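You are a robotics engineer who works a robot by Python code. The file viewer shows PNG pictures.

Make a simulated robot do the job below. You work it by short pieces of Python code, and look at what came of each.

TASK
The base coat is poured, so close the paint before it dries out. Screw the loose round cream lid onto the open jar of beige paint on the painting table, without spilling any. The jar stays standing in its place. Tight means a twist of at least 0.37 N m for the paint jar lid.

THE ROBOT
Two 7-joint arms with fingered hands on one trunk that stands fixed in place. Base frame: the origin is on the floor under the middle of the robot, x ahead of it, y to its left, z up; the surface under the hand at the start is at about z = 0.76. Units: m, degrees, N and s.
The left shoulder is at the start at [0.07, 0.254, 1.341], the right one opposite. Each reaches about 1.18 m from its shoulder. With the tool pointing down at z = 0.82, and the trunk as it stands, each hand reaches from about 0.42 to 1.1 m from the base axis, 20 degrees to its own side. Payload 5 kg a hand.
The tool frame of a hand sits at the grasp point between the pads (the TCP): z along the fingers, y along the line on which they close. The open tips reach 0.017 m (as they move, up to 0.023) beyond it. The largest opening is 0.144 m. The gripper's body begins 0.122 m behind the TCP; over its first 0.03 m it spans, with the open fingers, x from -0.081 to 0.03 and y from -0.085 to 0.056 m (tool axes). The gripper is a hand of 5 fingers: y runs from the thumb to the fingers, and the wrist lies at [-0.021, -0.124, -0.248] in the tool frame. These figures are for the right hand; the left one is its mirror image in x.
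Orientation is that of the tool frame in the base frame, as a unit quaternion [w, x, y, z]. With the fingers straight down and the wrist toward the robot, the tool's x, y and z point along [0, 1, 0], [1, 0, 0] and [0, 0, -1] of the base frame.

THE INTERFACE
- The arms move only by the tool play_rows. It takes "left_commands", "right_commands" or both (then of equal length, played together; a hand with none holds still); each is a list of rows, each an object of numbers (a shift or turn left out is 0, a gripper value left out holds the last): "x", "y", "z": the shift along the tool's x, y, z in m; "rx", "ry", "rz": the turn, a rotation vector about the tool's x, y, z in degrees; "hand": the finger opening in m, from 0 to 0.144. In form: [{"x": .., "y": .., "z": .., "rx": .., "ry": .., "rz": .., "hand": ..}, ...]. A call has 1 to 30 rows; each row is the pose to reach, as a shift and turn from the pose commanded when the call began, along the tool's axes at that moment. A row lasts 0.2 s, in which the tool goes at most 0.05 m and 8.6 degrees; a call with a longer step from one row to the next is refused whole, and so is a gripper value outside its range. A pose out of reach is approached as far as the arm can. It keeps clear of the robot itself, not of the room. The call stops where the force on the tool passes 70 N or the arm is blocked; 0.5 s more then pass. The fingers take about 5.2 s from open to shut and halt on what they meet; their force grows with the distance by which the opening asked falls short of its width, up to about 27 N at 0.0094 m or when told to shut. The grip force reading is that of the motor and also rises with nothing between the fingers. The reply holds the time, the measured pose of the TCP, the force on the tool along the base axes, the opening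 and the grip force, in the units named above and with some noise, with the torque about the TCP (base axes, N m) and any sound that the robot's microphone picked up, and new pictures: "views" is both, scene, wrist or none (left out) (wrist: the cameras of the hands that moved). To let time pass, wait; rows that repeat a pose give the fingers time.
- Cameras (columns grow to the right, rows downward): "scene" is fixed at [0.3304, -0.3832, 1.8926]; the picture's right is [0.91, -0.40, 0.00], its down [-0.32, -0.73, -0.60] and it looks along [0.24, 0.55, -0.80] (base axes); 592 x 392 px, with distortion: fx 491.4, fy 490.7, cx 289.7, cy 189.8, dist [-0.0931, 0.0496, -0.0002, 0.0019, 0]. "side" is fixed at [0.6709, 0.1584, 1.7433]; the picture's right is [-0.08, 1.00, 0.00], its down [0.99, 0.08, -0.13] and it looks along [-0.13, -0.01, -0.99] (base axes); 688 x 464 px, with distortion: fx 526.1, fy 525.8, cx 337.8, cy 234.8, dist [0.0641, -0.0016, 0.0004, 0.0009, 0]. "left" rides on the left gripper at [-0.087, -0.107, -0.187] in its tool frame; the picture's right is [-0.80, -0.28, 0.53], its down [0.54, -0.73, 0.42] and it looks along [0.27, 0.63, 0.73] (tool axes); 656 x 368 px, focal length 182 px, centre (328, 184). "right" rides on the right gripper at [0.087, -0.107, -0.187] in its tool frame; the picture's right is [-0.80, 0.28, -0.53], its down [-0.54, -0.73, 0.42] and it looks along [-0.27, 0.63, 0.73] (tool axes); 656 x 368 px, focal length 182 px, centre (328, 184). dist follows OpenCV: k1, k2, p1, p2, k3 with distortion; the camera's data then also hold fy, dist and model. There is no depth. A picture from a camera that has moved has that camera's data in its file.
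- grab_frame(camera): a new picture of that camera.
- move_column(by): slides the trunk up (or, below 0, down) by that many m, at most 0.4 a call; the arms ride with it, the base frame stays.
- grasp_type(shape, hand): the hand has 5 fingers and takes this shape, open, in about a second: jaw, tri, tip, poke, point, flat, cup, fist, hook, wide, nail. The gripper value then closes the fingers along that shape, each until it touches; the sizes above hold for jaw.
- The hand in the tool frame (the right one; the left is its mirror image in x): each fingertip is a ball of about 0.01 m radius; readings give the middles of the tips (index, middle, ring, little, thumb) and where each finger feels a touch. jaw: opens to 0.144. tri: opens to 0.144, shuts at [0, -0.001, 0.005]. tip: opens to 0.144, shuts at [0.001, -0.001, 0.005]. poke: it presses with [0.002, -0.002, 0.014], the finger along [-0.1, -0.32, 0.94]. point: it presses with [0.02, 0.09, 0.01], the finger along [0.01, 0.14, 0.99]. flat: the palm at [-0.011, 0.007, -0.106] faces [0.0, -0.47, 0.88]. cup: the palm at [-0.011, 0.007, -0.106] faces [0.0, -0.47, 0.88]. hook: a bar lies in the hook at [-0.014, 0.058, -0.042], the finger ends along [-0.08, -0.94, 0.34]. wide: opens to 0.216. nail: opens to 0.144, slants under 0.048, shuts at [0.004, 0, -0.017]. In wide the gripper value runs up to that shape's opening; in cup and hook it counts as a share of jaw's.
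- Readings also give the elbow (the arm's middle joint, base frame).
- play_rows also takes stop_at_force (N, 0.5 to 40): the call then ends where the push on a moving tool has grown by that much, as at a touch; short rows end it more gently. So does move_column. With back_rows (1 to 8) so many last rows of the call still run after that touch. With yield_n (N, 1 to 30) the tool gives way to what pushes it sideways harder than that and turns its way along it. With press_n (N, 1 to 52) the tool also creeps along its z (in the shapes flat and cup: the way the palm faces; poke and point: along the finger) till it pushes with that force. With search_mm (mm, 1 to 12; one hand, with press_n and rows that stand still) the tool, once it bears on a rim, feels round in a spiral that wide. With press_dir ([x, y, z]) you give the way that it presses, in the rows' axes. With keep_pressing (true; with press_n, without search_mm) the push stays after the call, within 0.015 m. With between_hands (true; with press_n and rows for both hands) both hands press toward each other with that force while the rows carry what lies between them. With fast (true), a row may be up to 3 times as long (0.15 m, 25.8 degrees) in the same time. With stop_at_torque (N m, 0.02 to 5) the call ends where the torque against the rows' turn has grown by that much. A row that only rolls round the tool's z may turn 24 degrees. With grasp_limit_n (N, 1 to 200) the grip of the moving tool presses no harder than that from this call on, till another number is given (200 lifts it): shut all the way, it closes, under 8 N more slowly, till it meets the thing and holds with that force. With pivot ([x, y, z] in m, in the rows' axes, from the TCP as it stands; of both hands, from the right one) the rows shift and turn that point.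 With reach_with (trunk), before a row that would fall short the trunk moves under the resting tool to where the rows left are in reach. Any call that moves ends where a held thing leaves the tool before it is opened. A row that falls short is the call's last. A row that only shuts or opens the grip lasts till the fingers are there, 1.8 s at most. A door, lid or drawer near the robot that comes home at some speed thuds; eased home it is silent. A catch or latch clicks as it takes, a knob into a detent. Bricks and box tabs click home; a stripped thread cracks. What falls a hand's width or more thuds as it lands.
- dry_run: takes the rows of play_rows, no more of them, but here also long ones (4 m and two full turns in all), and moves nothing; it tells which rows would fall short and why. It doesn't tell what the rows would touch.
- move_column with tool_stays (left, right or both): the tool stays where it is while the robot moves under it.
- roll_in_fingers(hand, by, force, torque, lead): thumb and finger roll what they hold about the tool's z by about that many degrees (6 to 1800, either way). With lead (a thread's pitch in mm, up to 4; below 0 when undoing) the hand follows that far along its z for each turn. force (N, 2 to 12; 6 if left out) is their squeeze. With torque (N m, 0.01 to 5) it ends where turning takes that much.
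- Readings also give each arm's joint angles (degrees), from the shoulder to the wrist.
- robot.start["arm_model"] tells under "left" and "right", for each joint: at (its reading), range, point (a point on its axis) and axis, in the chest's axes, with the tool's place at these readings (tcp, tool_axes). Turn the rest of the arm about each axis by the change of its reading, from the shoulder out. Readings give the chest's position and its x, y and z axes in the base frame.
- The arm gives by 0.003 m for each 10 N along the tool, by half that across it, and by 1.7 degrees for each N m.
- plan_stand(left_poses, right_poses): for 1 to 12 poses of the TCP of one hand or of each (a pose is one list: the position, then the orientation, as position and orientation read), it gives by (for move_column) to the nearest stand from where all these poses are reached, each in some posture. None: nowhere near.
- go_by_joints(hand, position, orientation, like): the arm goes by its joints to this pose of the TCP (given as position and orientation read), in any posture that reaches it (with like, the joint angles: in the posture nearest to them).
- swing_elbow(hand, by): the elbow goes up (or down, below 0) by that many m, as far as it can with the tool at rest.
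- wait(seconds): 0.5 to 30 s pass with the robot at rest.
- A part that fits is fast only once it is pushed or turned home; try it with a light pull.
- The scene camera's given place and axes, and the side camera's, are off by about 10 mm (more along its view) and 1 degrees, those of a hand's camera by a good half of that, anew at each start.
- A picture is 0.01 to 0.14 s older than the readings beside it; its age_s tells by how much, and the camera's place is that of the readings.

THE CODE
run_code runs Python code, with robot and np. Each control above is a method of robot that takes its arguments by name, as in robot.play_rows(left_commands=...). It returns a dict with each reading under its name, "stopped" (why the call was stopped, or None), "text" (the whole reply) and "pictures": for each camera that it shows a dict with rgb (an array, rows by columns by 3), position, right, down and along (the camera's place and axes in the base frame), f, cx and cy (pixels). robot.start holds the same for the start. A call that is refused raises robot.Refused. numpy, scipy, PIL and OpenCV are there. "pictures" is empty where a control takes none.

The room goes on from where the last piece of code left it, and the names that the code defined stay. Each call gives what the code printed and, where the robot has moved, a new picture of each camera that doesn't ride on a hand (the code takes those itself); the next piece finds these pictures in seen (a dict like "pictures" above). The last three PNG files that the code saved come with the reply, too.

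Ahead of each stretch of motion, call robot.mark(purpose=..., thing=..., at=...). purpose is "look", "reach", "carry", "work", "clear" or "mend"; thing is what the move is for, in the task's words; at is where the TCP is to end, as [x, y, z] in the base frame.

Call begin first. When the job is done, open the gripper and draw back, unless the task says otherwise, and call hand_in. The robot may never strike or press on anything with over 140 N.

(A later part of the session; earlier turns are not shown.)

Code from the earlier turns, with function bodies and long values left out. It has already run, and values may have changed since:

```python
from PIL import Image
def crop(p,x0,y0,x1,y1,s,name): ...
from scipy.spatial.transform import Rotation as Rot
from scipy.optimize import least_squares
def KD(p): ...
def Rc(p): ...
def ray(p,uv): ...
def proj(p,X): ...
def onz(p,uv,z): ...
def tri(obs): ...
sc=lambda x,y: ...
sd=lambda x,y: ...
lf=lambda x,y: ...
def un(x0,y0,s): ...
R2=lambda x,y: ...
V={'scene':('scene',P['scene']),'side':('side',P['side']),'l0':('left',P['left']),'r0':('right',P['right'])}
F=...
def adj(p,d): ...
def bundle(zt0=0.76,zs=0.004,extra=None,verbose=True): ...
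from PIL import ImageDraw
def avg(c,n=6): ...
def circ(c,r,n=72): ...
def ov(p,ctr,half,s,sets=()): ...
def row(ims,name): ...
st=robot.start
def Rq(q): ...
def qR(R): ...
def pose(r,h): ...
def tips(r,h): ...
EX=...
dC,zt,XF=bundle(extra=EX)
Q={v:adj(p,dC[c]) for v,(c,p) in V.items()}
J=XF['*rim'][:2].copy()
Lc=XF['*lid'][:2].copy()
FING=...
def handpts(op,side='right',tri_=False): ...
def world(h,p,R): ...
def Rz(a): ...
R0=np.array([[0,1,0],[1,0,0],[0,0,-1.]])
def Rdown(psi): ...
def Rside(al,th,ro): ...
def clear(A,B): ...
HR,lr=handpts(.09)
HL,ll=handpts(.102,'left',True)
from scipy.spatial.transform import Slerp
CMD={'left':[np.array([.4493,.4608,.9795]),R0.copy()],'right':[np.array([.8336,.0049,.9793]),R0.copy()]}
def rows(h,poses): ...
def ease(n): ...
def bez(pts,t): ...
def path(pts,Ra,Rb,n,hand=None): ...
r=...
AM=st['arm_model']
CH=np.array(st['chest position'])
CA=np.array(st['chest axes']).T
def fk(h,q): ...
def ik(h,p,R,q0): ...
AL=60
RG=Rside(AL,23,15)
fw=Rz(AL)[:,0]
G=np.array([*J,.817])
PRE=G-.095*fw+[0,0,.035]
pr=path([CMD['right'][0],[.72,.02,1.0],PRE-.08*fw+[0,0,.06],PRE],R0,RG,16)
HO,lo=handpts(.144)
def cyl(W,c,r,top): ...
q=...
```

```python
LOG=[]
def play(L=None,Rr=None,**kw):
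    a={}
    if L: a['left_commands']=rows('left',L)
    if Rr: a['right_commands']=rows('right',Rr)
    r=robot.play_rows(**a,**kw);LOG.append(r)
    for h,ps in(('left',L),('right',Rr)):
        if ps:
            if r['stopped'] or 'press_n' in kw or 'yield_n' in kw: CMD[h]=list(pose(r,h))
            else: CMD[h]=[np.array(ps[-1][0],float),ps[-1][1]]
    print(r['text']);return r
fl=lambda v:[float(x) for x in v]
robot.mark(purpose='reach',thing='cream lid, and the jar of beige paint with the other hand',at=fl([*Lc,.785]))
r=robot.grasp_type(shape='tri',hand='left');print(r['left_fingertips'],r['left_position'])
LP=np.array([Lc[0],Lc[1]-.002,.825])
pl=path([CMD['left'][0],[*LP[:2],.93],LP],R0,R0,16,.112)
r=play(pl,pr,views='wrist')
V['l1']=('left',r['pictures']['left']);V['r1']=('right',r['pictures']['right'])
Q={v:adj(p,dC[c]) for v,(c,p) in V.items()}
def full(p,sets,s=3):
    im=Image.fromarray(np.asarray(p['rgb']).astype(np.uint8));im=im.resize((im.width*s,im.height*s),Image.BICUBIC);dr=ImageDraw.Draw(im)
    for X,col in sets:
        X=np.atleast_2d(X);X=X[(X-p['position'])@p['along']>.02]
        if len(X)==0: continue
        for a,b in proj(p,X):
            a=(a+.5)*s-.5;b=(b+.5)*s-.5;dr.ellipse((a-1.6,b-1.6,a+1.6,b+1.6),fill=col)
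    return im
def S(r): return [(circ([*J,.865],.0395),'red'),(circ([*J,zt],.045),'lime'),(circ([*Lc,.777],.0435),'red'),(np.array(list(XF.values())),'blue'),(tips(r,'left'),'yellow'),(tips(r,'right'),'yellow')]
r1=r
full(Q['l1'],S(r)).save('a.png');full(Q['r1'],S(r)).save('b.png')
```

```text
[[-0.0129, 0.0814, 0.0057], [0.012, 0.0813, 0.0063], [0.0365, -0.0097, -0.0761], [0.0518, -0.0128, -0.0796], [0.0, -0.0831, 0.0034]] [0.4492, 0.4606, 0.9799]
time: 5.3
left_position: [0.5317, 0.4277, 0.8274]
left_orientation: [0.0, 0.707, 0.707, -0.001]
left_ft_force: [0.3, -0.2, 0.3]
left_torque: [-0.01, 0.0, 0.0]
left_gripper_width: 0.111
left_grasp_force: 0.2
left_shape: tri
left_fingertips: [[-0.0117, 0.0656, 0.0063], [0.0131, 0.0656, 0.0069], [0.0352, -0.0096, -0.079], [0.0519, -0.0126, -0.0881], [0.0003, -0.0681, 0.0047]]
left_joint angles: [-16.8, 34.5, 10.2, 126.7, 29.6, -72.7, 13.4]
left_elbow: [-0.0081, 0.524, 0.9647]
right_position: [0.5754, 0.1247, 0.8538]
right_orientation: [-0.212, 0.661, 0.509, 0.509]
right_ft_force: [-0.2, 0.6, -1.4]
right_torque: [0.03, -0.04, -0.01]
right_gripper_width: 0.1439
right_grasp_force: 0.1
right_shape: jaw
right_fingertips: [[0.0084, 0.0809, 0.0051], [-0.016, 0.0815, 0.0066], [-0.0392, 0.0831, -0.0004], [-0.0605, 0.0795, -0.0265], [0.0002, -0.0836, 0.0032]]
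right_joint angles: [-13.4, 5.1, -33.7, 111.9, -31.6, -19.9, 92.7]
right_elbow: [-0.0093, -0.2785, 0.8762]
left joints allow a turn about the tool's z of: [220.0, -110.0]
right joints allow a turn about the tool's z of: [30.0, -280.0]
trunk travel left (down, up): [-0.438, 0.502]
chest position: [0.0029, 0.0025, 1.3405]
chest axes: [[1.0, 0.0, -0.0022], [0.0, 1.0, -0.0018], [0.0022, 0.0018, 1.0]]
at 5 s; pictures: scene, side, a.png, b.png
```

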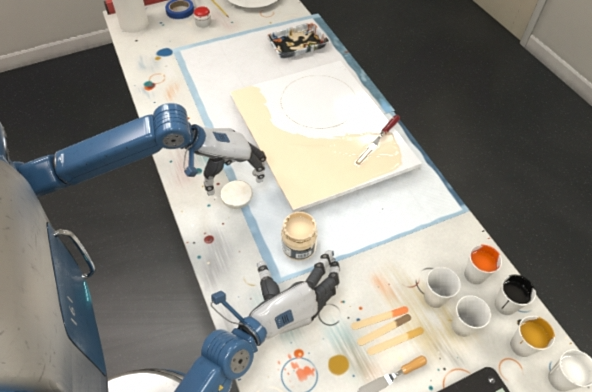

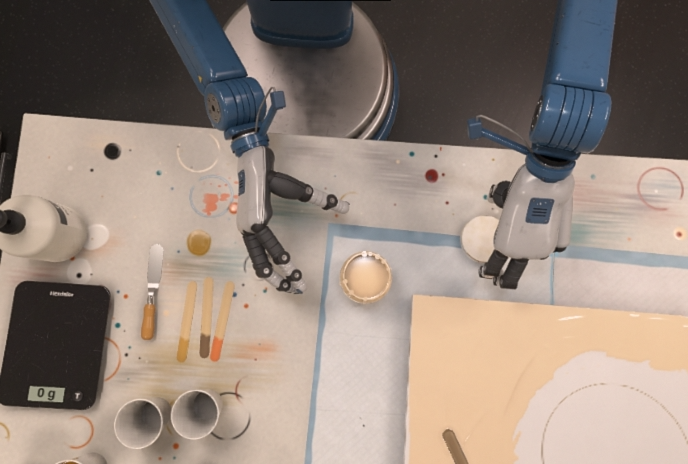

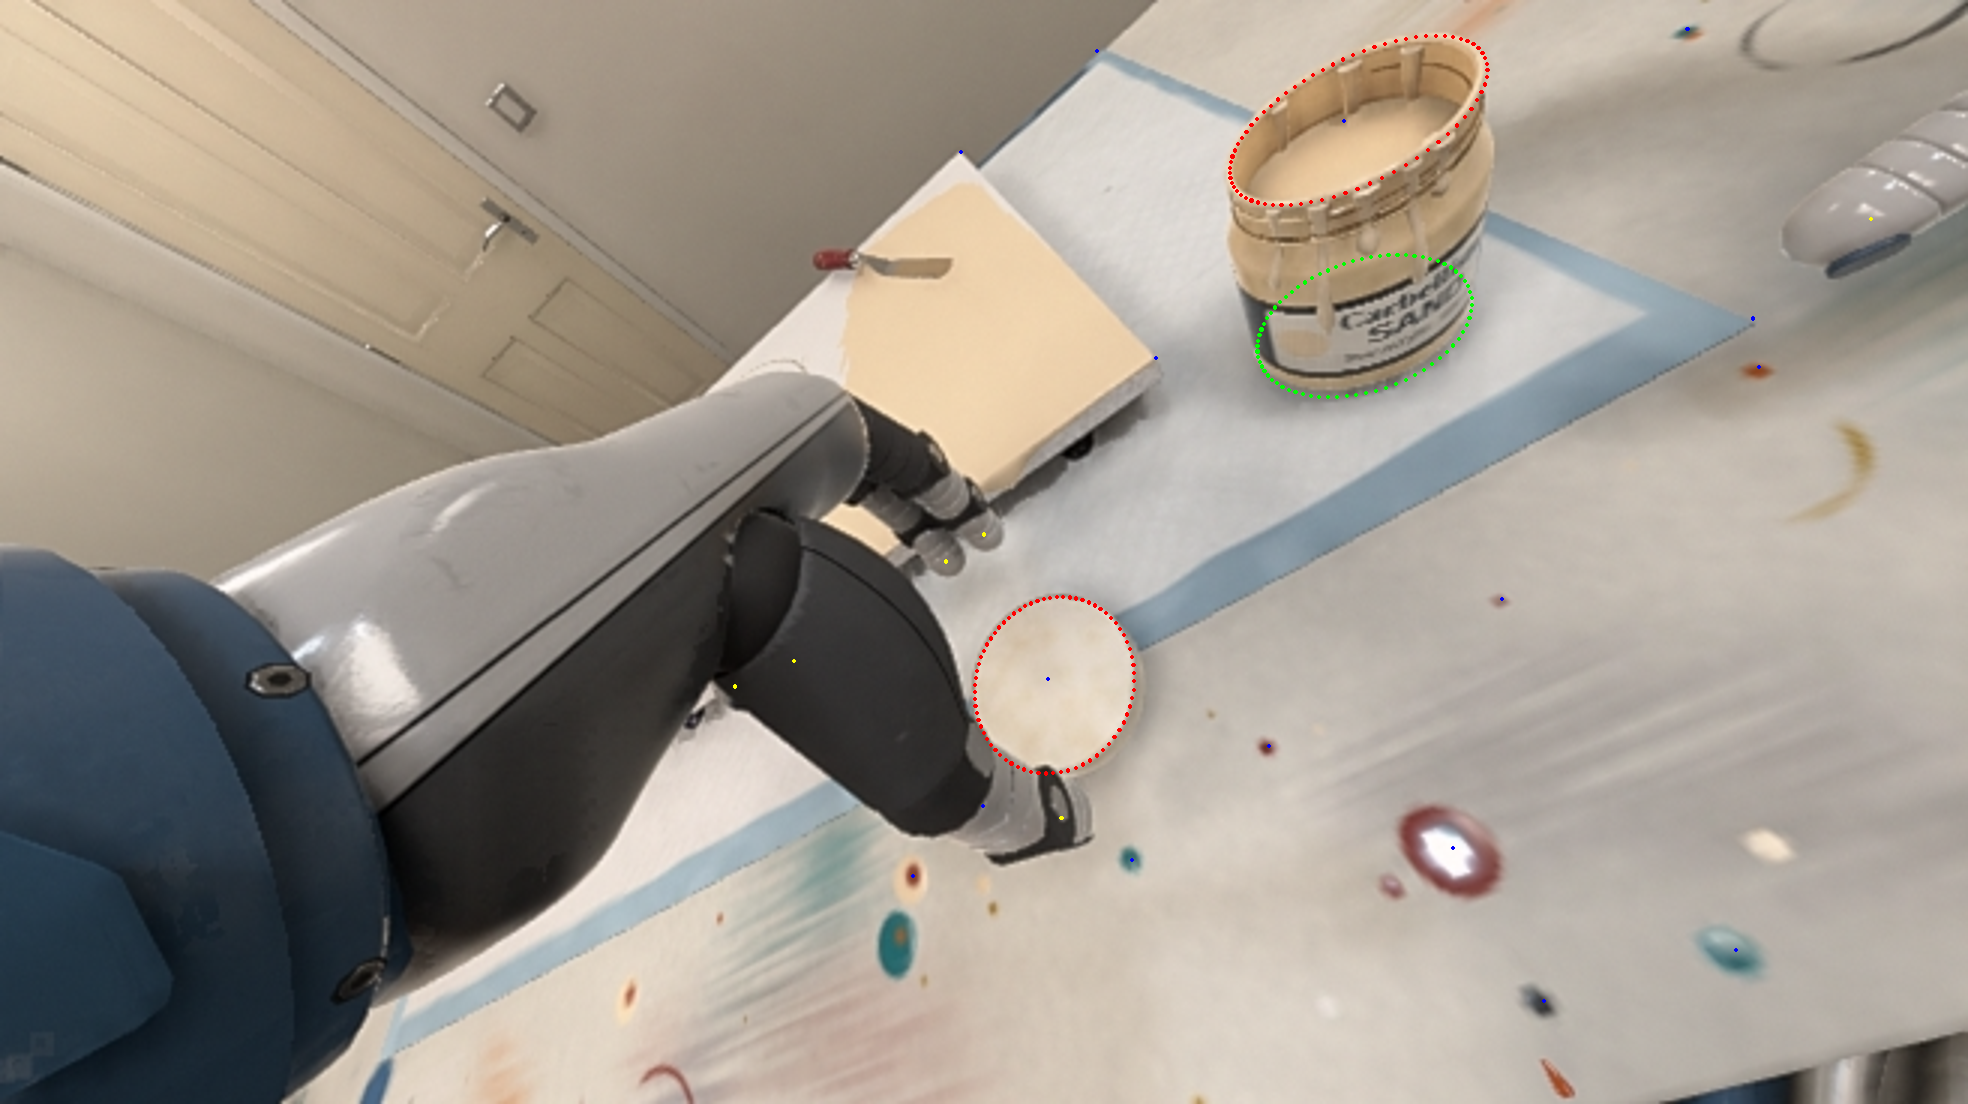

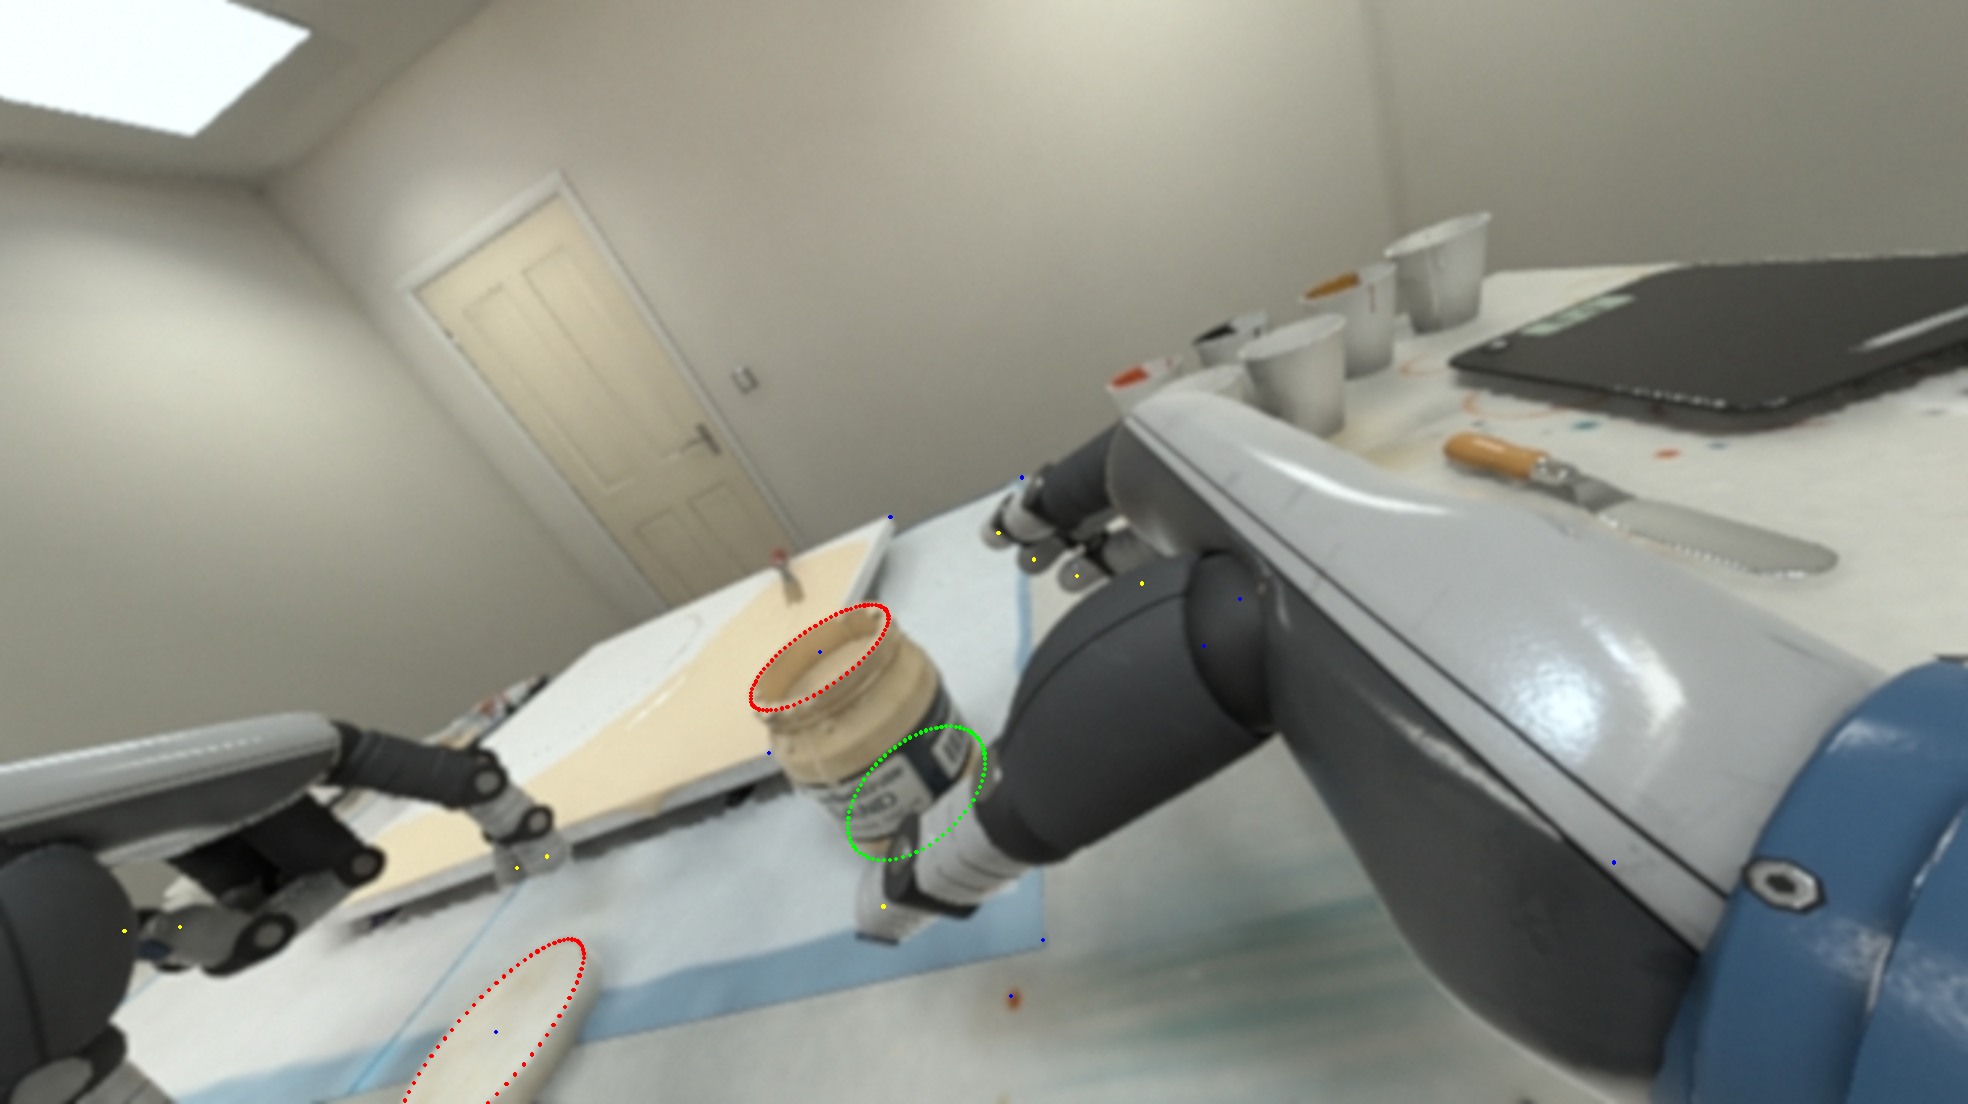

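```python
U3=un(0,0,3)
for n,uv in {'bigred':(1449,851),'teal1':(1730,951),'teal2':(1130,859),'dr1':(1267,747),'br':(1500,601),'or1':(1757,371),'padc':(1754,322),'teal3':(1687,32),'blk':(1539,1001),'or3':(912,876),'*canvas':(1156,359),'*canvas2':(961,152),'padc2':(1097,51)}.items(): F[n]['l1']=U3(*uv)
for n,uv in {'or1':(1013,999),'padc':(1045,944),'*canvas2':(891,518)}.items(): F[n]['r1']=U3(*uv)
F['*rim']['l1']=proj(Q['l1'],[*J,.865])[0];F['*rim']['r1']=proj(Q['r1'],[*J,.865])[0]+[.5,.3]
F['*lid']['l1']=proj(Q['l1'],[*Lc,.777])[0]+[-.3,0];F['*lid']['r1']=proj(Q['r1'],[*Lc,.777])[0]
dC,zt,XF=bundle(extra=EX)
print({k:v for k,v in XF.items() if k[0]=='*'})
J=XF['*rim'][:2].copy();Lc=XF['*lid'][:2].copy()
def cam(c):
    g=robot.grab_frame(camera=c);return adj(g['pictures'][c],dC[c])
g=robot.grab_frame(camera='left');print(g['text'],g['pictures']['left']['position'],V['l1'][1]['position'])
ql,qr=cam('left'),cam('right')
s=[(circ([*J,XF['*rim'][2]],.0395),'red'),(circ([*J,zt],.045),'lime'),(circ([*J,.836],.045),'blue'),(circ([*J,.85],.0395),'cyan'),(circ(XF['*lid'],.0435),'red'),(circ([*Lc,zt],.0435),'lime')]
row([ov(ql,[*J,.815],70,7,s),ov(qr,[*J,.815],49,10,s)],'a.png')
row([ov(ql,[*Lc,.77],40,12,s),ov(qr,[*Lc,.78],49,10,s)],'b.png')
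```

```text
scene [0.0008 0.0032 0.0177] [-0.2193 -0.2873  0.1146]
side [ 0.0016 -0.0002 -0.0115] [ 0.2987 -0.2162 -0.0244]
left [-0.0049  0.0036 -0.0043] [ 0.4331  0.2672 -0.1539]
right [ 0.0064 -0.0024  0.0038] [-0.0867 -0.0795  0.0444]
zt 0.7602486883970215 0.0008057883666128331 sd of pt0 [0.0008 0.0008 0.001 ]
[('x', 'side', array([ 1.5, -0.6])), ('x', 'r0', array([0.6, 0.8]))]
{'*canvas': array([0.6482, 0.2966, 0.8008]), '*canvas2': array([1.0503, 0.2967, 0.801 ]), '*rim': array([0.6244, 0.2077, 0.865 ]), '*lid': array([0.5331, 0.4287, 0.7775])}
taken [0.4231 0.3406 1.0145] [0.4231 0.3406 1.0145]
crop 379 8 7
crop 240 191 10
crop 310 187 12
crop 115 293 10
at 5 s; pictures: a.png, b.png
```

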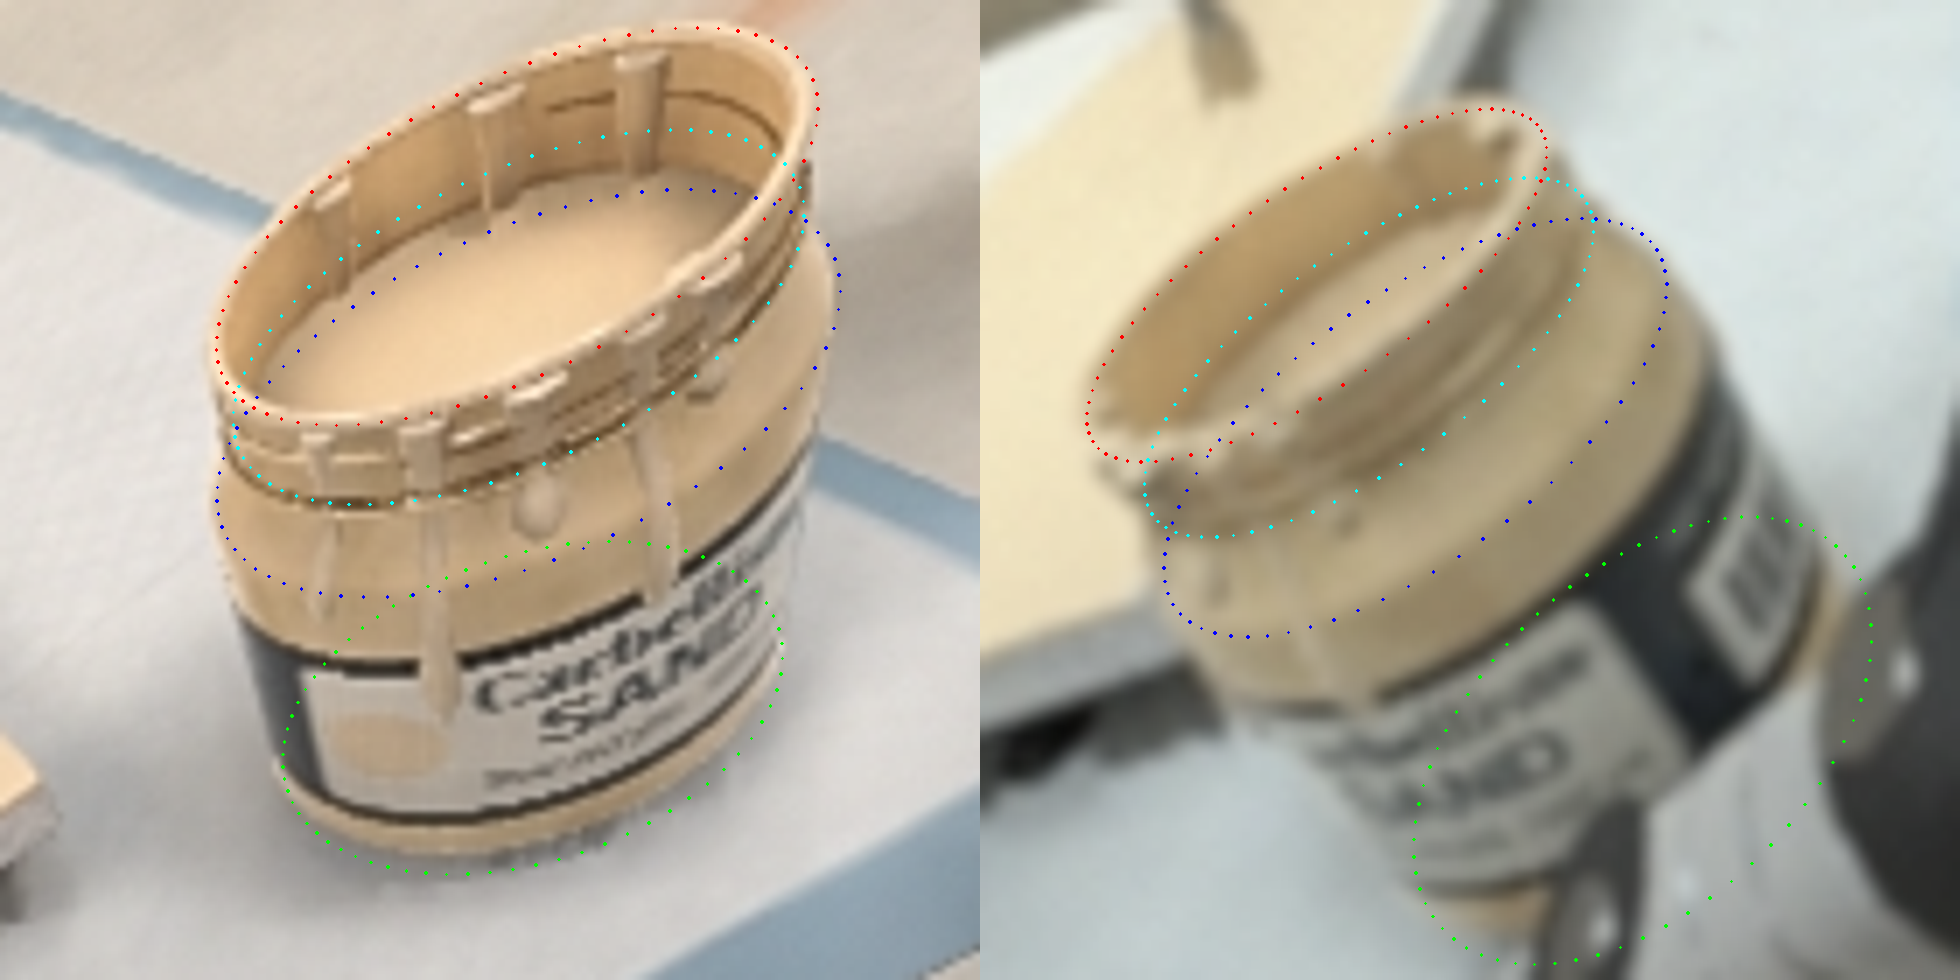

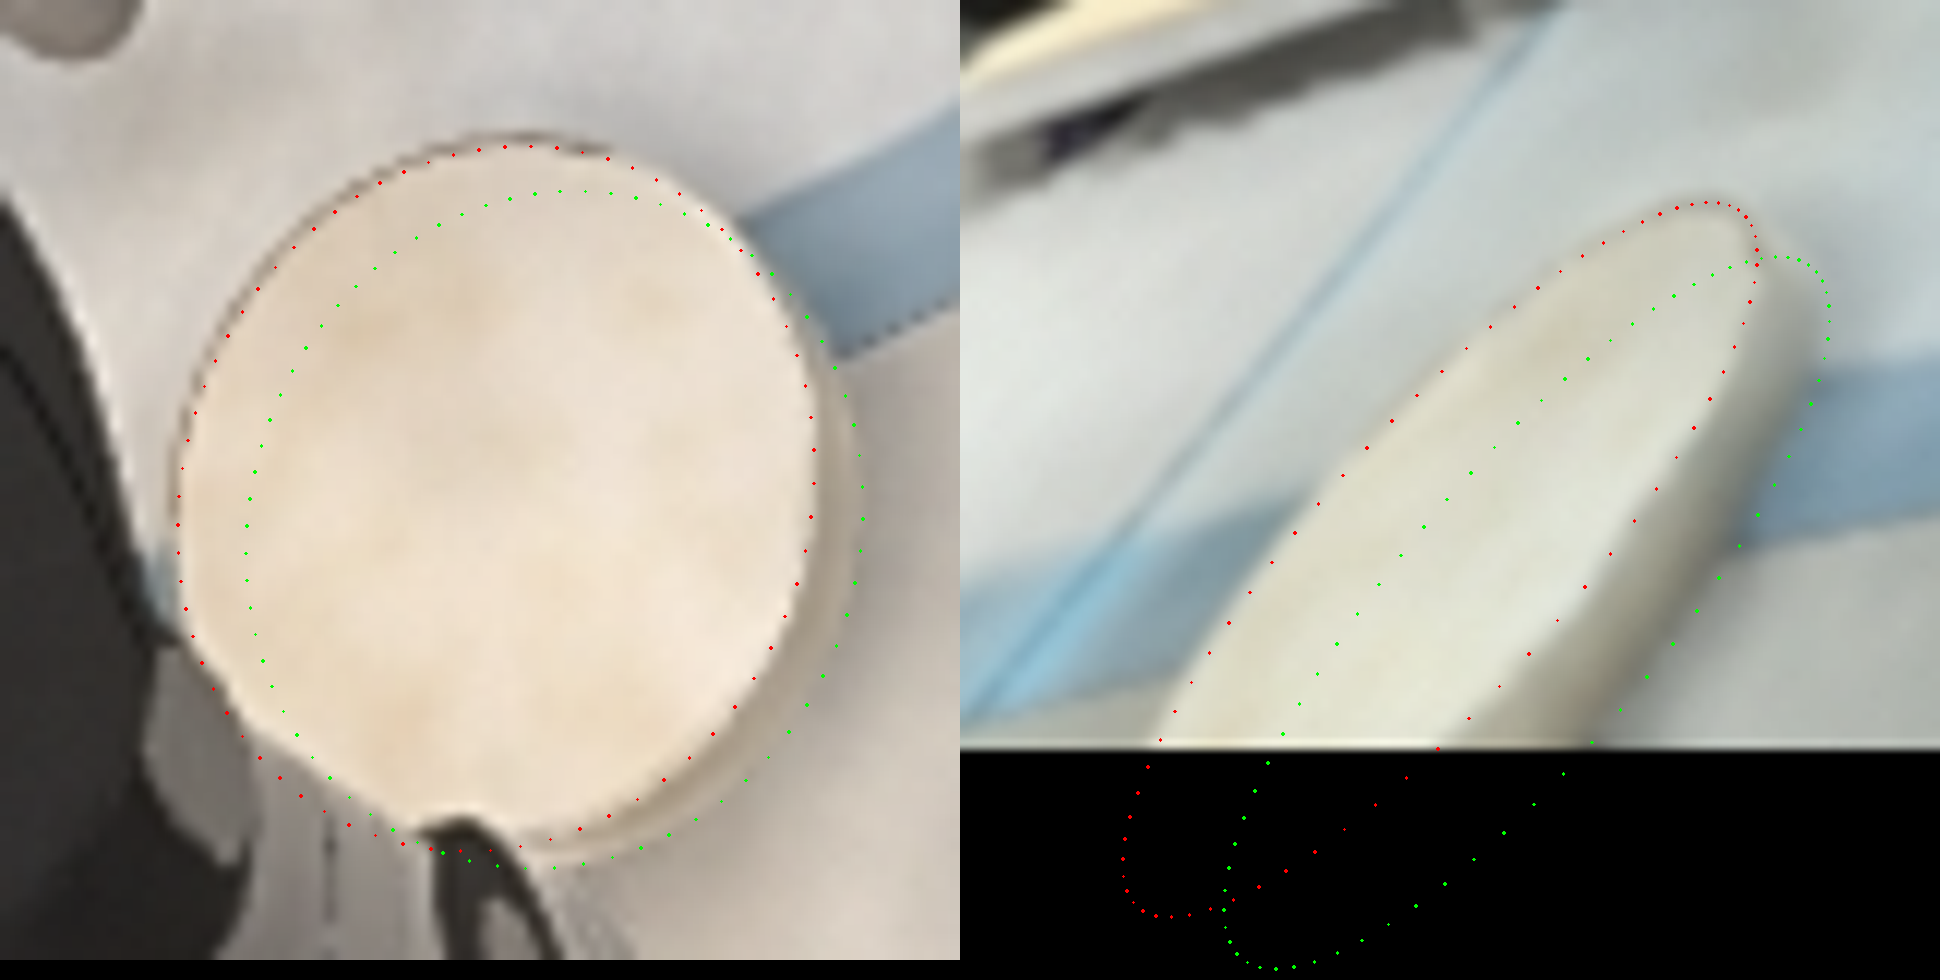

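```python
Q={v:adj(p,dC[c]) for v,(c,p) in V.items()}
p,R=pose(r1,'left')
def onx(q,uv,x):
    o,d=ray(q,uv);o=R.T@(o-p);d=R.T@d;return o+d*(x-o[0])/d[0]
print('PIP',R.T@(tri([(Q['r1'],U3(486,778)),(Q['l1'],U3(935,455))])[0]-p),onx(Q['r1'],U3(486,778),-.025))
print('DIP',R.T@(tri([(Q['r1'],U3(537,821)),(Q['l1'],U3(978,497))])[0]-p),onx(Q['r1'],U3(537,821),-.023))
print('base',onx(Q['r1'],U3(335,755),-.013))
print('thIP',onx(Q['l1'],U3(1060,797),-.0148),'thMCP',onx(Q['l1'],U3(979,747),-.0231))
HR,lr=handpts(.09)
F2={k:np.array(v,float) for k,v in FING.items()}
ov(Q['l1'],tips(r1,'right')[4],60,8,[(tips(r1,'right'),'red')]).save('a.png')
ov(cam('side'),pose(r1,'right')[0],80,7,[(tips(r1,'right'),'red'),(world(HO,*pose(r1,'right'))[:,:3],'lime')]).save('b.png')
```

```text
PIP [-0.0264  0.0653 -0.0541] [-0.025   0.0672 -0.0548]
DIP [-0.0244  0.0672 -0.0172] [-0.023   0.0688 -0.0172]
base [-0.013   0.0417 -0.1065]
thIP [-0.0148 -0.0697 -0.0259] thMCP [-0.0231 -0.0668 -0.0816]
crop 562 13 8
crop 239 163 7
at 5 s; pictures: a.png, b.png
```

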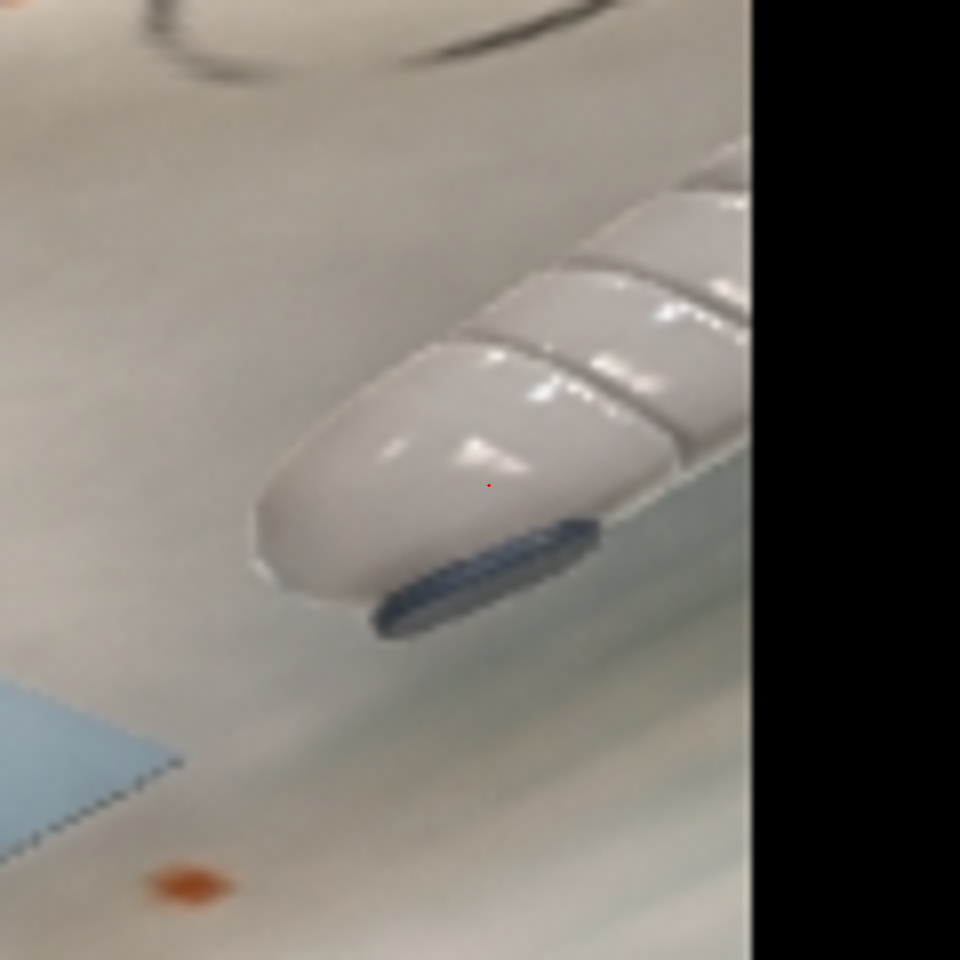

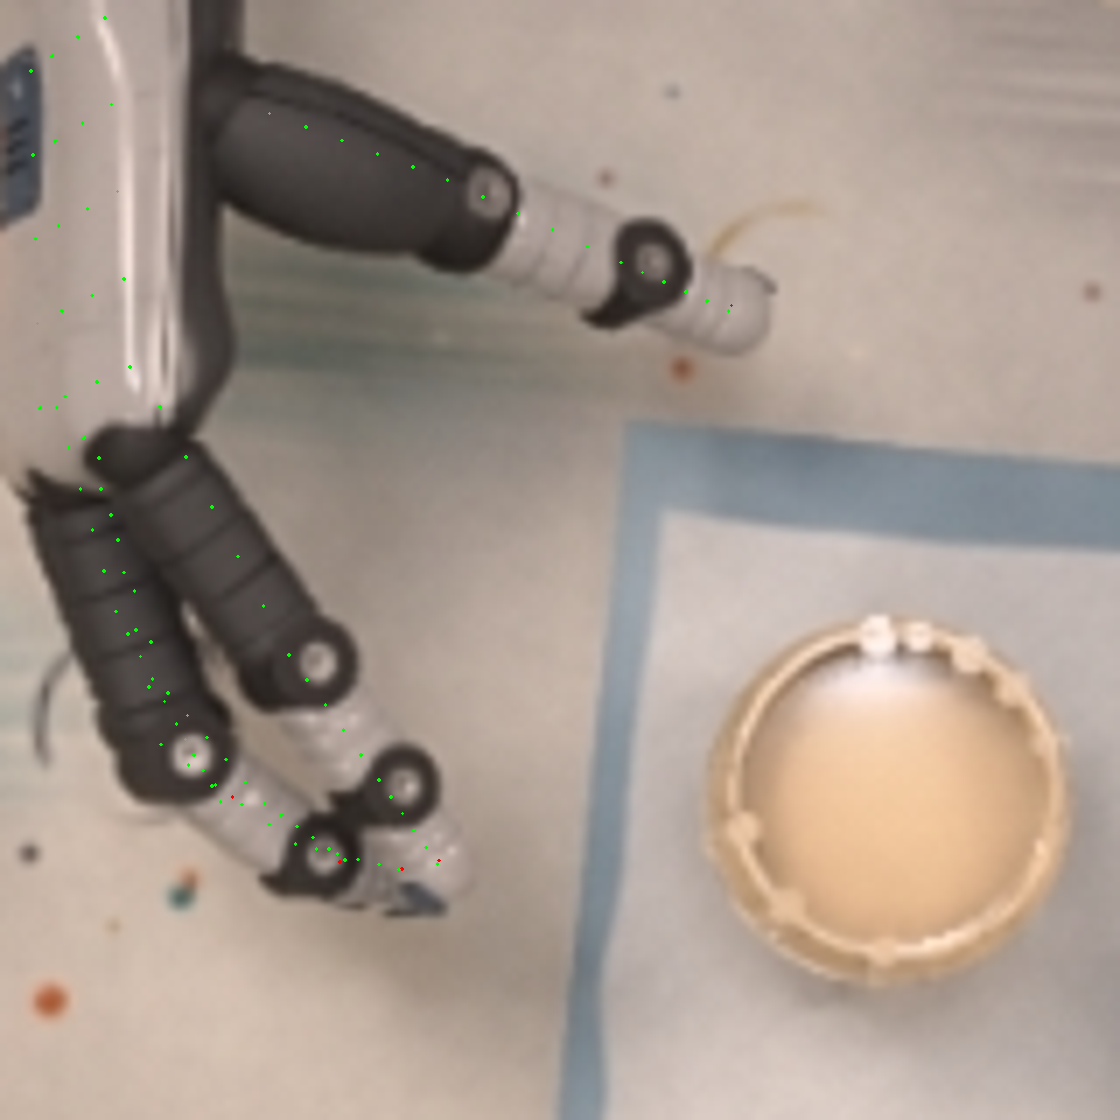

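```python
for h in CMD: CMD[h][0]=pose(r1,h)[0]
G=np.array([*J,.8155])-.002*fw
LG=np.array([Lc[0]+.001,Lc[1]-.0004,.7795])
robot.mark(purpose='reach',thing='cream lid, and the jar of beige paint with the other hand',at=fl(LG))
pl=path([CMD['left'][0],LG+[0,0,.012],LG],R0,R0,10,.104)
pr=path([CMD['right'][0],G-.04*fw+[0,0,.003],G],RG,RG,10)
pr=[(p,R,.144 if i<5 else .12) for i,(p,R,_) in enumerate(pr)]
r=play(pl,pr,views='wrist')
def Sj(r): return [(circ([*J,.865],.04),'red'),(circ([*J,zt],.045),'lime'),(tips(r,'left'),'yellow'),(tips(r,'right'),'yellow')]
full(cam('left'),Sj(r)).save('a.png');full(cam('right'),Sj(r)).save('b.png')
print(tips(r,'left'),tips(r,'right')-[*J,0])
```

```text
time: 7.8
left_position: [0.5332, 0.4282, 0.7788]
left_orientation: [0.0, 0.707, 0.707, -0.001]
left_ft_force: [-0.4, 0.9, -0.1]
left_torque: [-0.01, -0.02, 0.0]
left_gripper_width: 0.1049
left_grasp_force: 0.1
left_shape: tri
left_fingertips: [[-0.0121, 0.0623, 0.0072], [0.0127, 0.0624, 0.0049], [0.0353, -0.0107, -0.0774], [0.0519, -0.0122, -0.0872], [-0.0002, -0.0624, 0.0043]]
left_joint angles: [-17.8, 32.5, 8.0, 122.1, 27.2, -67.1, 11.6]
left_elbow: [-0.018, 0.5091, 0.9599]
right_position: [0.624, 0.2051, 0.8163]
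right_orientation: [-0.211, 0.66, 0.51, 0.509]
right_ft_force: [-1.4, 0.1, 0.4]
right_torque: [0.0, -0.01, -0.05]
right_gripper_width: 0.1194
right_grasp_force: 0.0
right_shape: jaw
right_fingertips: [[0.0078, 0.0703, 0.0065], [-0.0153, 0.0693, 0.0058], [-0.0389, 0.071, -0.0012], [-0.0595, 0.071, -0.0219], [0.0, -0.071, 0.0043]]
right_joint angles: [-6.7, -3.5, -35.5, 96.9, -46.0, -16.7, 104.2]
right_elbow: [0.0431, -0.2056, 0.8755]
left joints allow a turn about the tool's z of: [220.0, -110.0]
right joints allow a turn about the tool's z of: [20.0, -20.0]
trunk travel left (down, up): [-0.438, 0.502]
chest position: [0.0033, 0.003, 1.3409]
chest axes: [[1.0, 0.0, -0.0025], [0.0, 1.0, -0.0022], [0.0025, 0.0022, 1.0]]
[[0.5955 0.4161 0.7715]
 [0.5956 0.4409 0.7738]
 [0.5226 0.4636 0.8562]
 [0.5211 0.4802 0.8659]
 [0.4708 0.428  0.7746]] [[ 0.0648 -0.0213  0.8376]
 [ 0.0645 -0.0321  0.8171]
 [ 0.0637 -0.0491  0.7993]
 [ 0.055  -0.0751  0.7892]
 [-0.0615  0.0285  0.7975]]
at 8 s; pictures: scene, side, a.png, b.png
```

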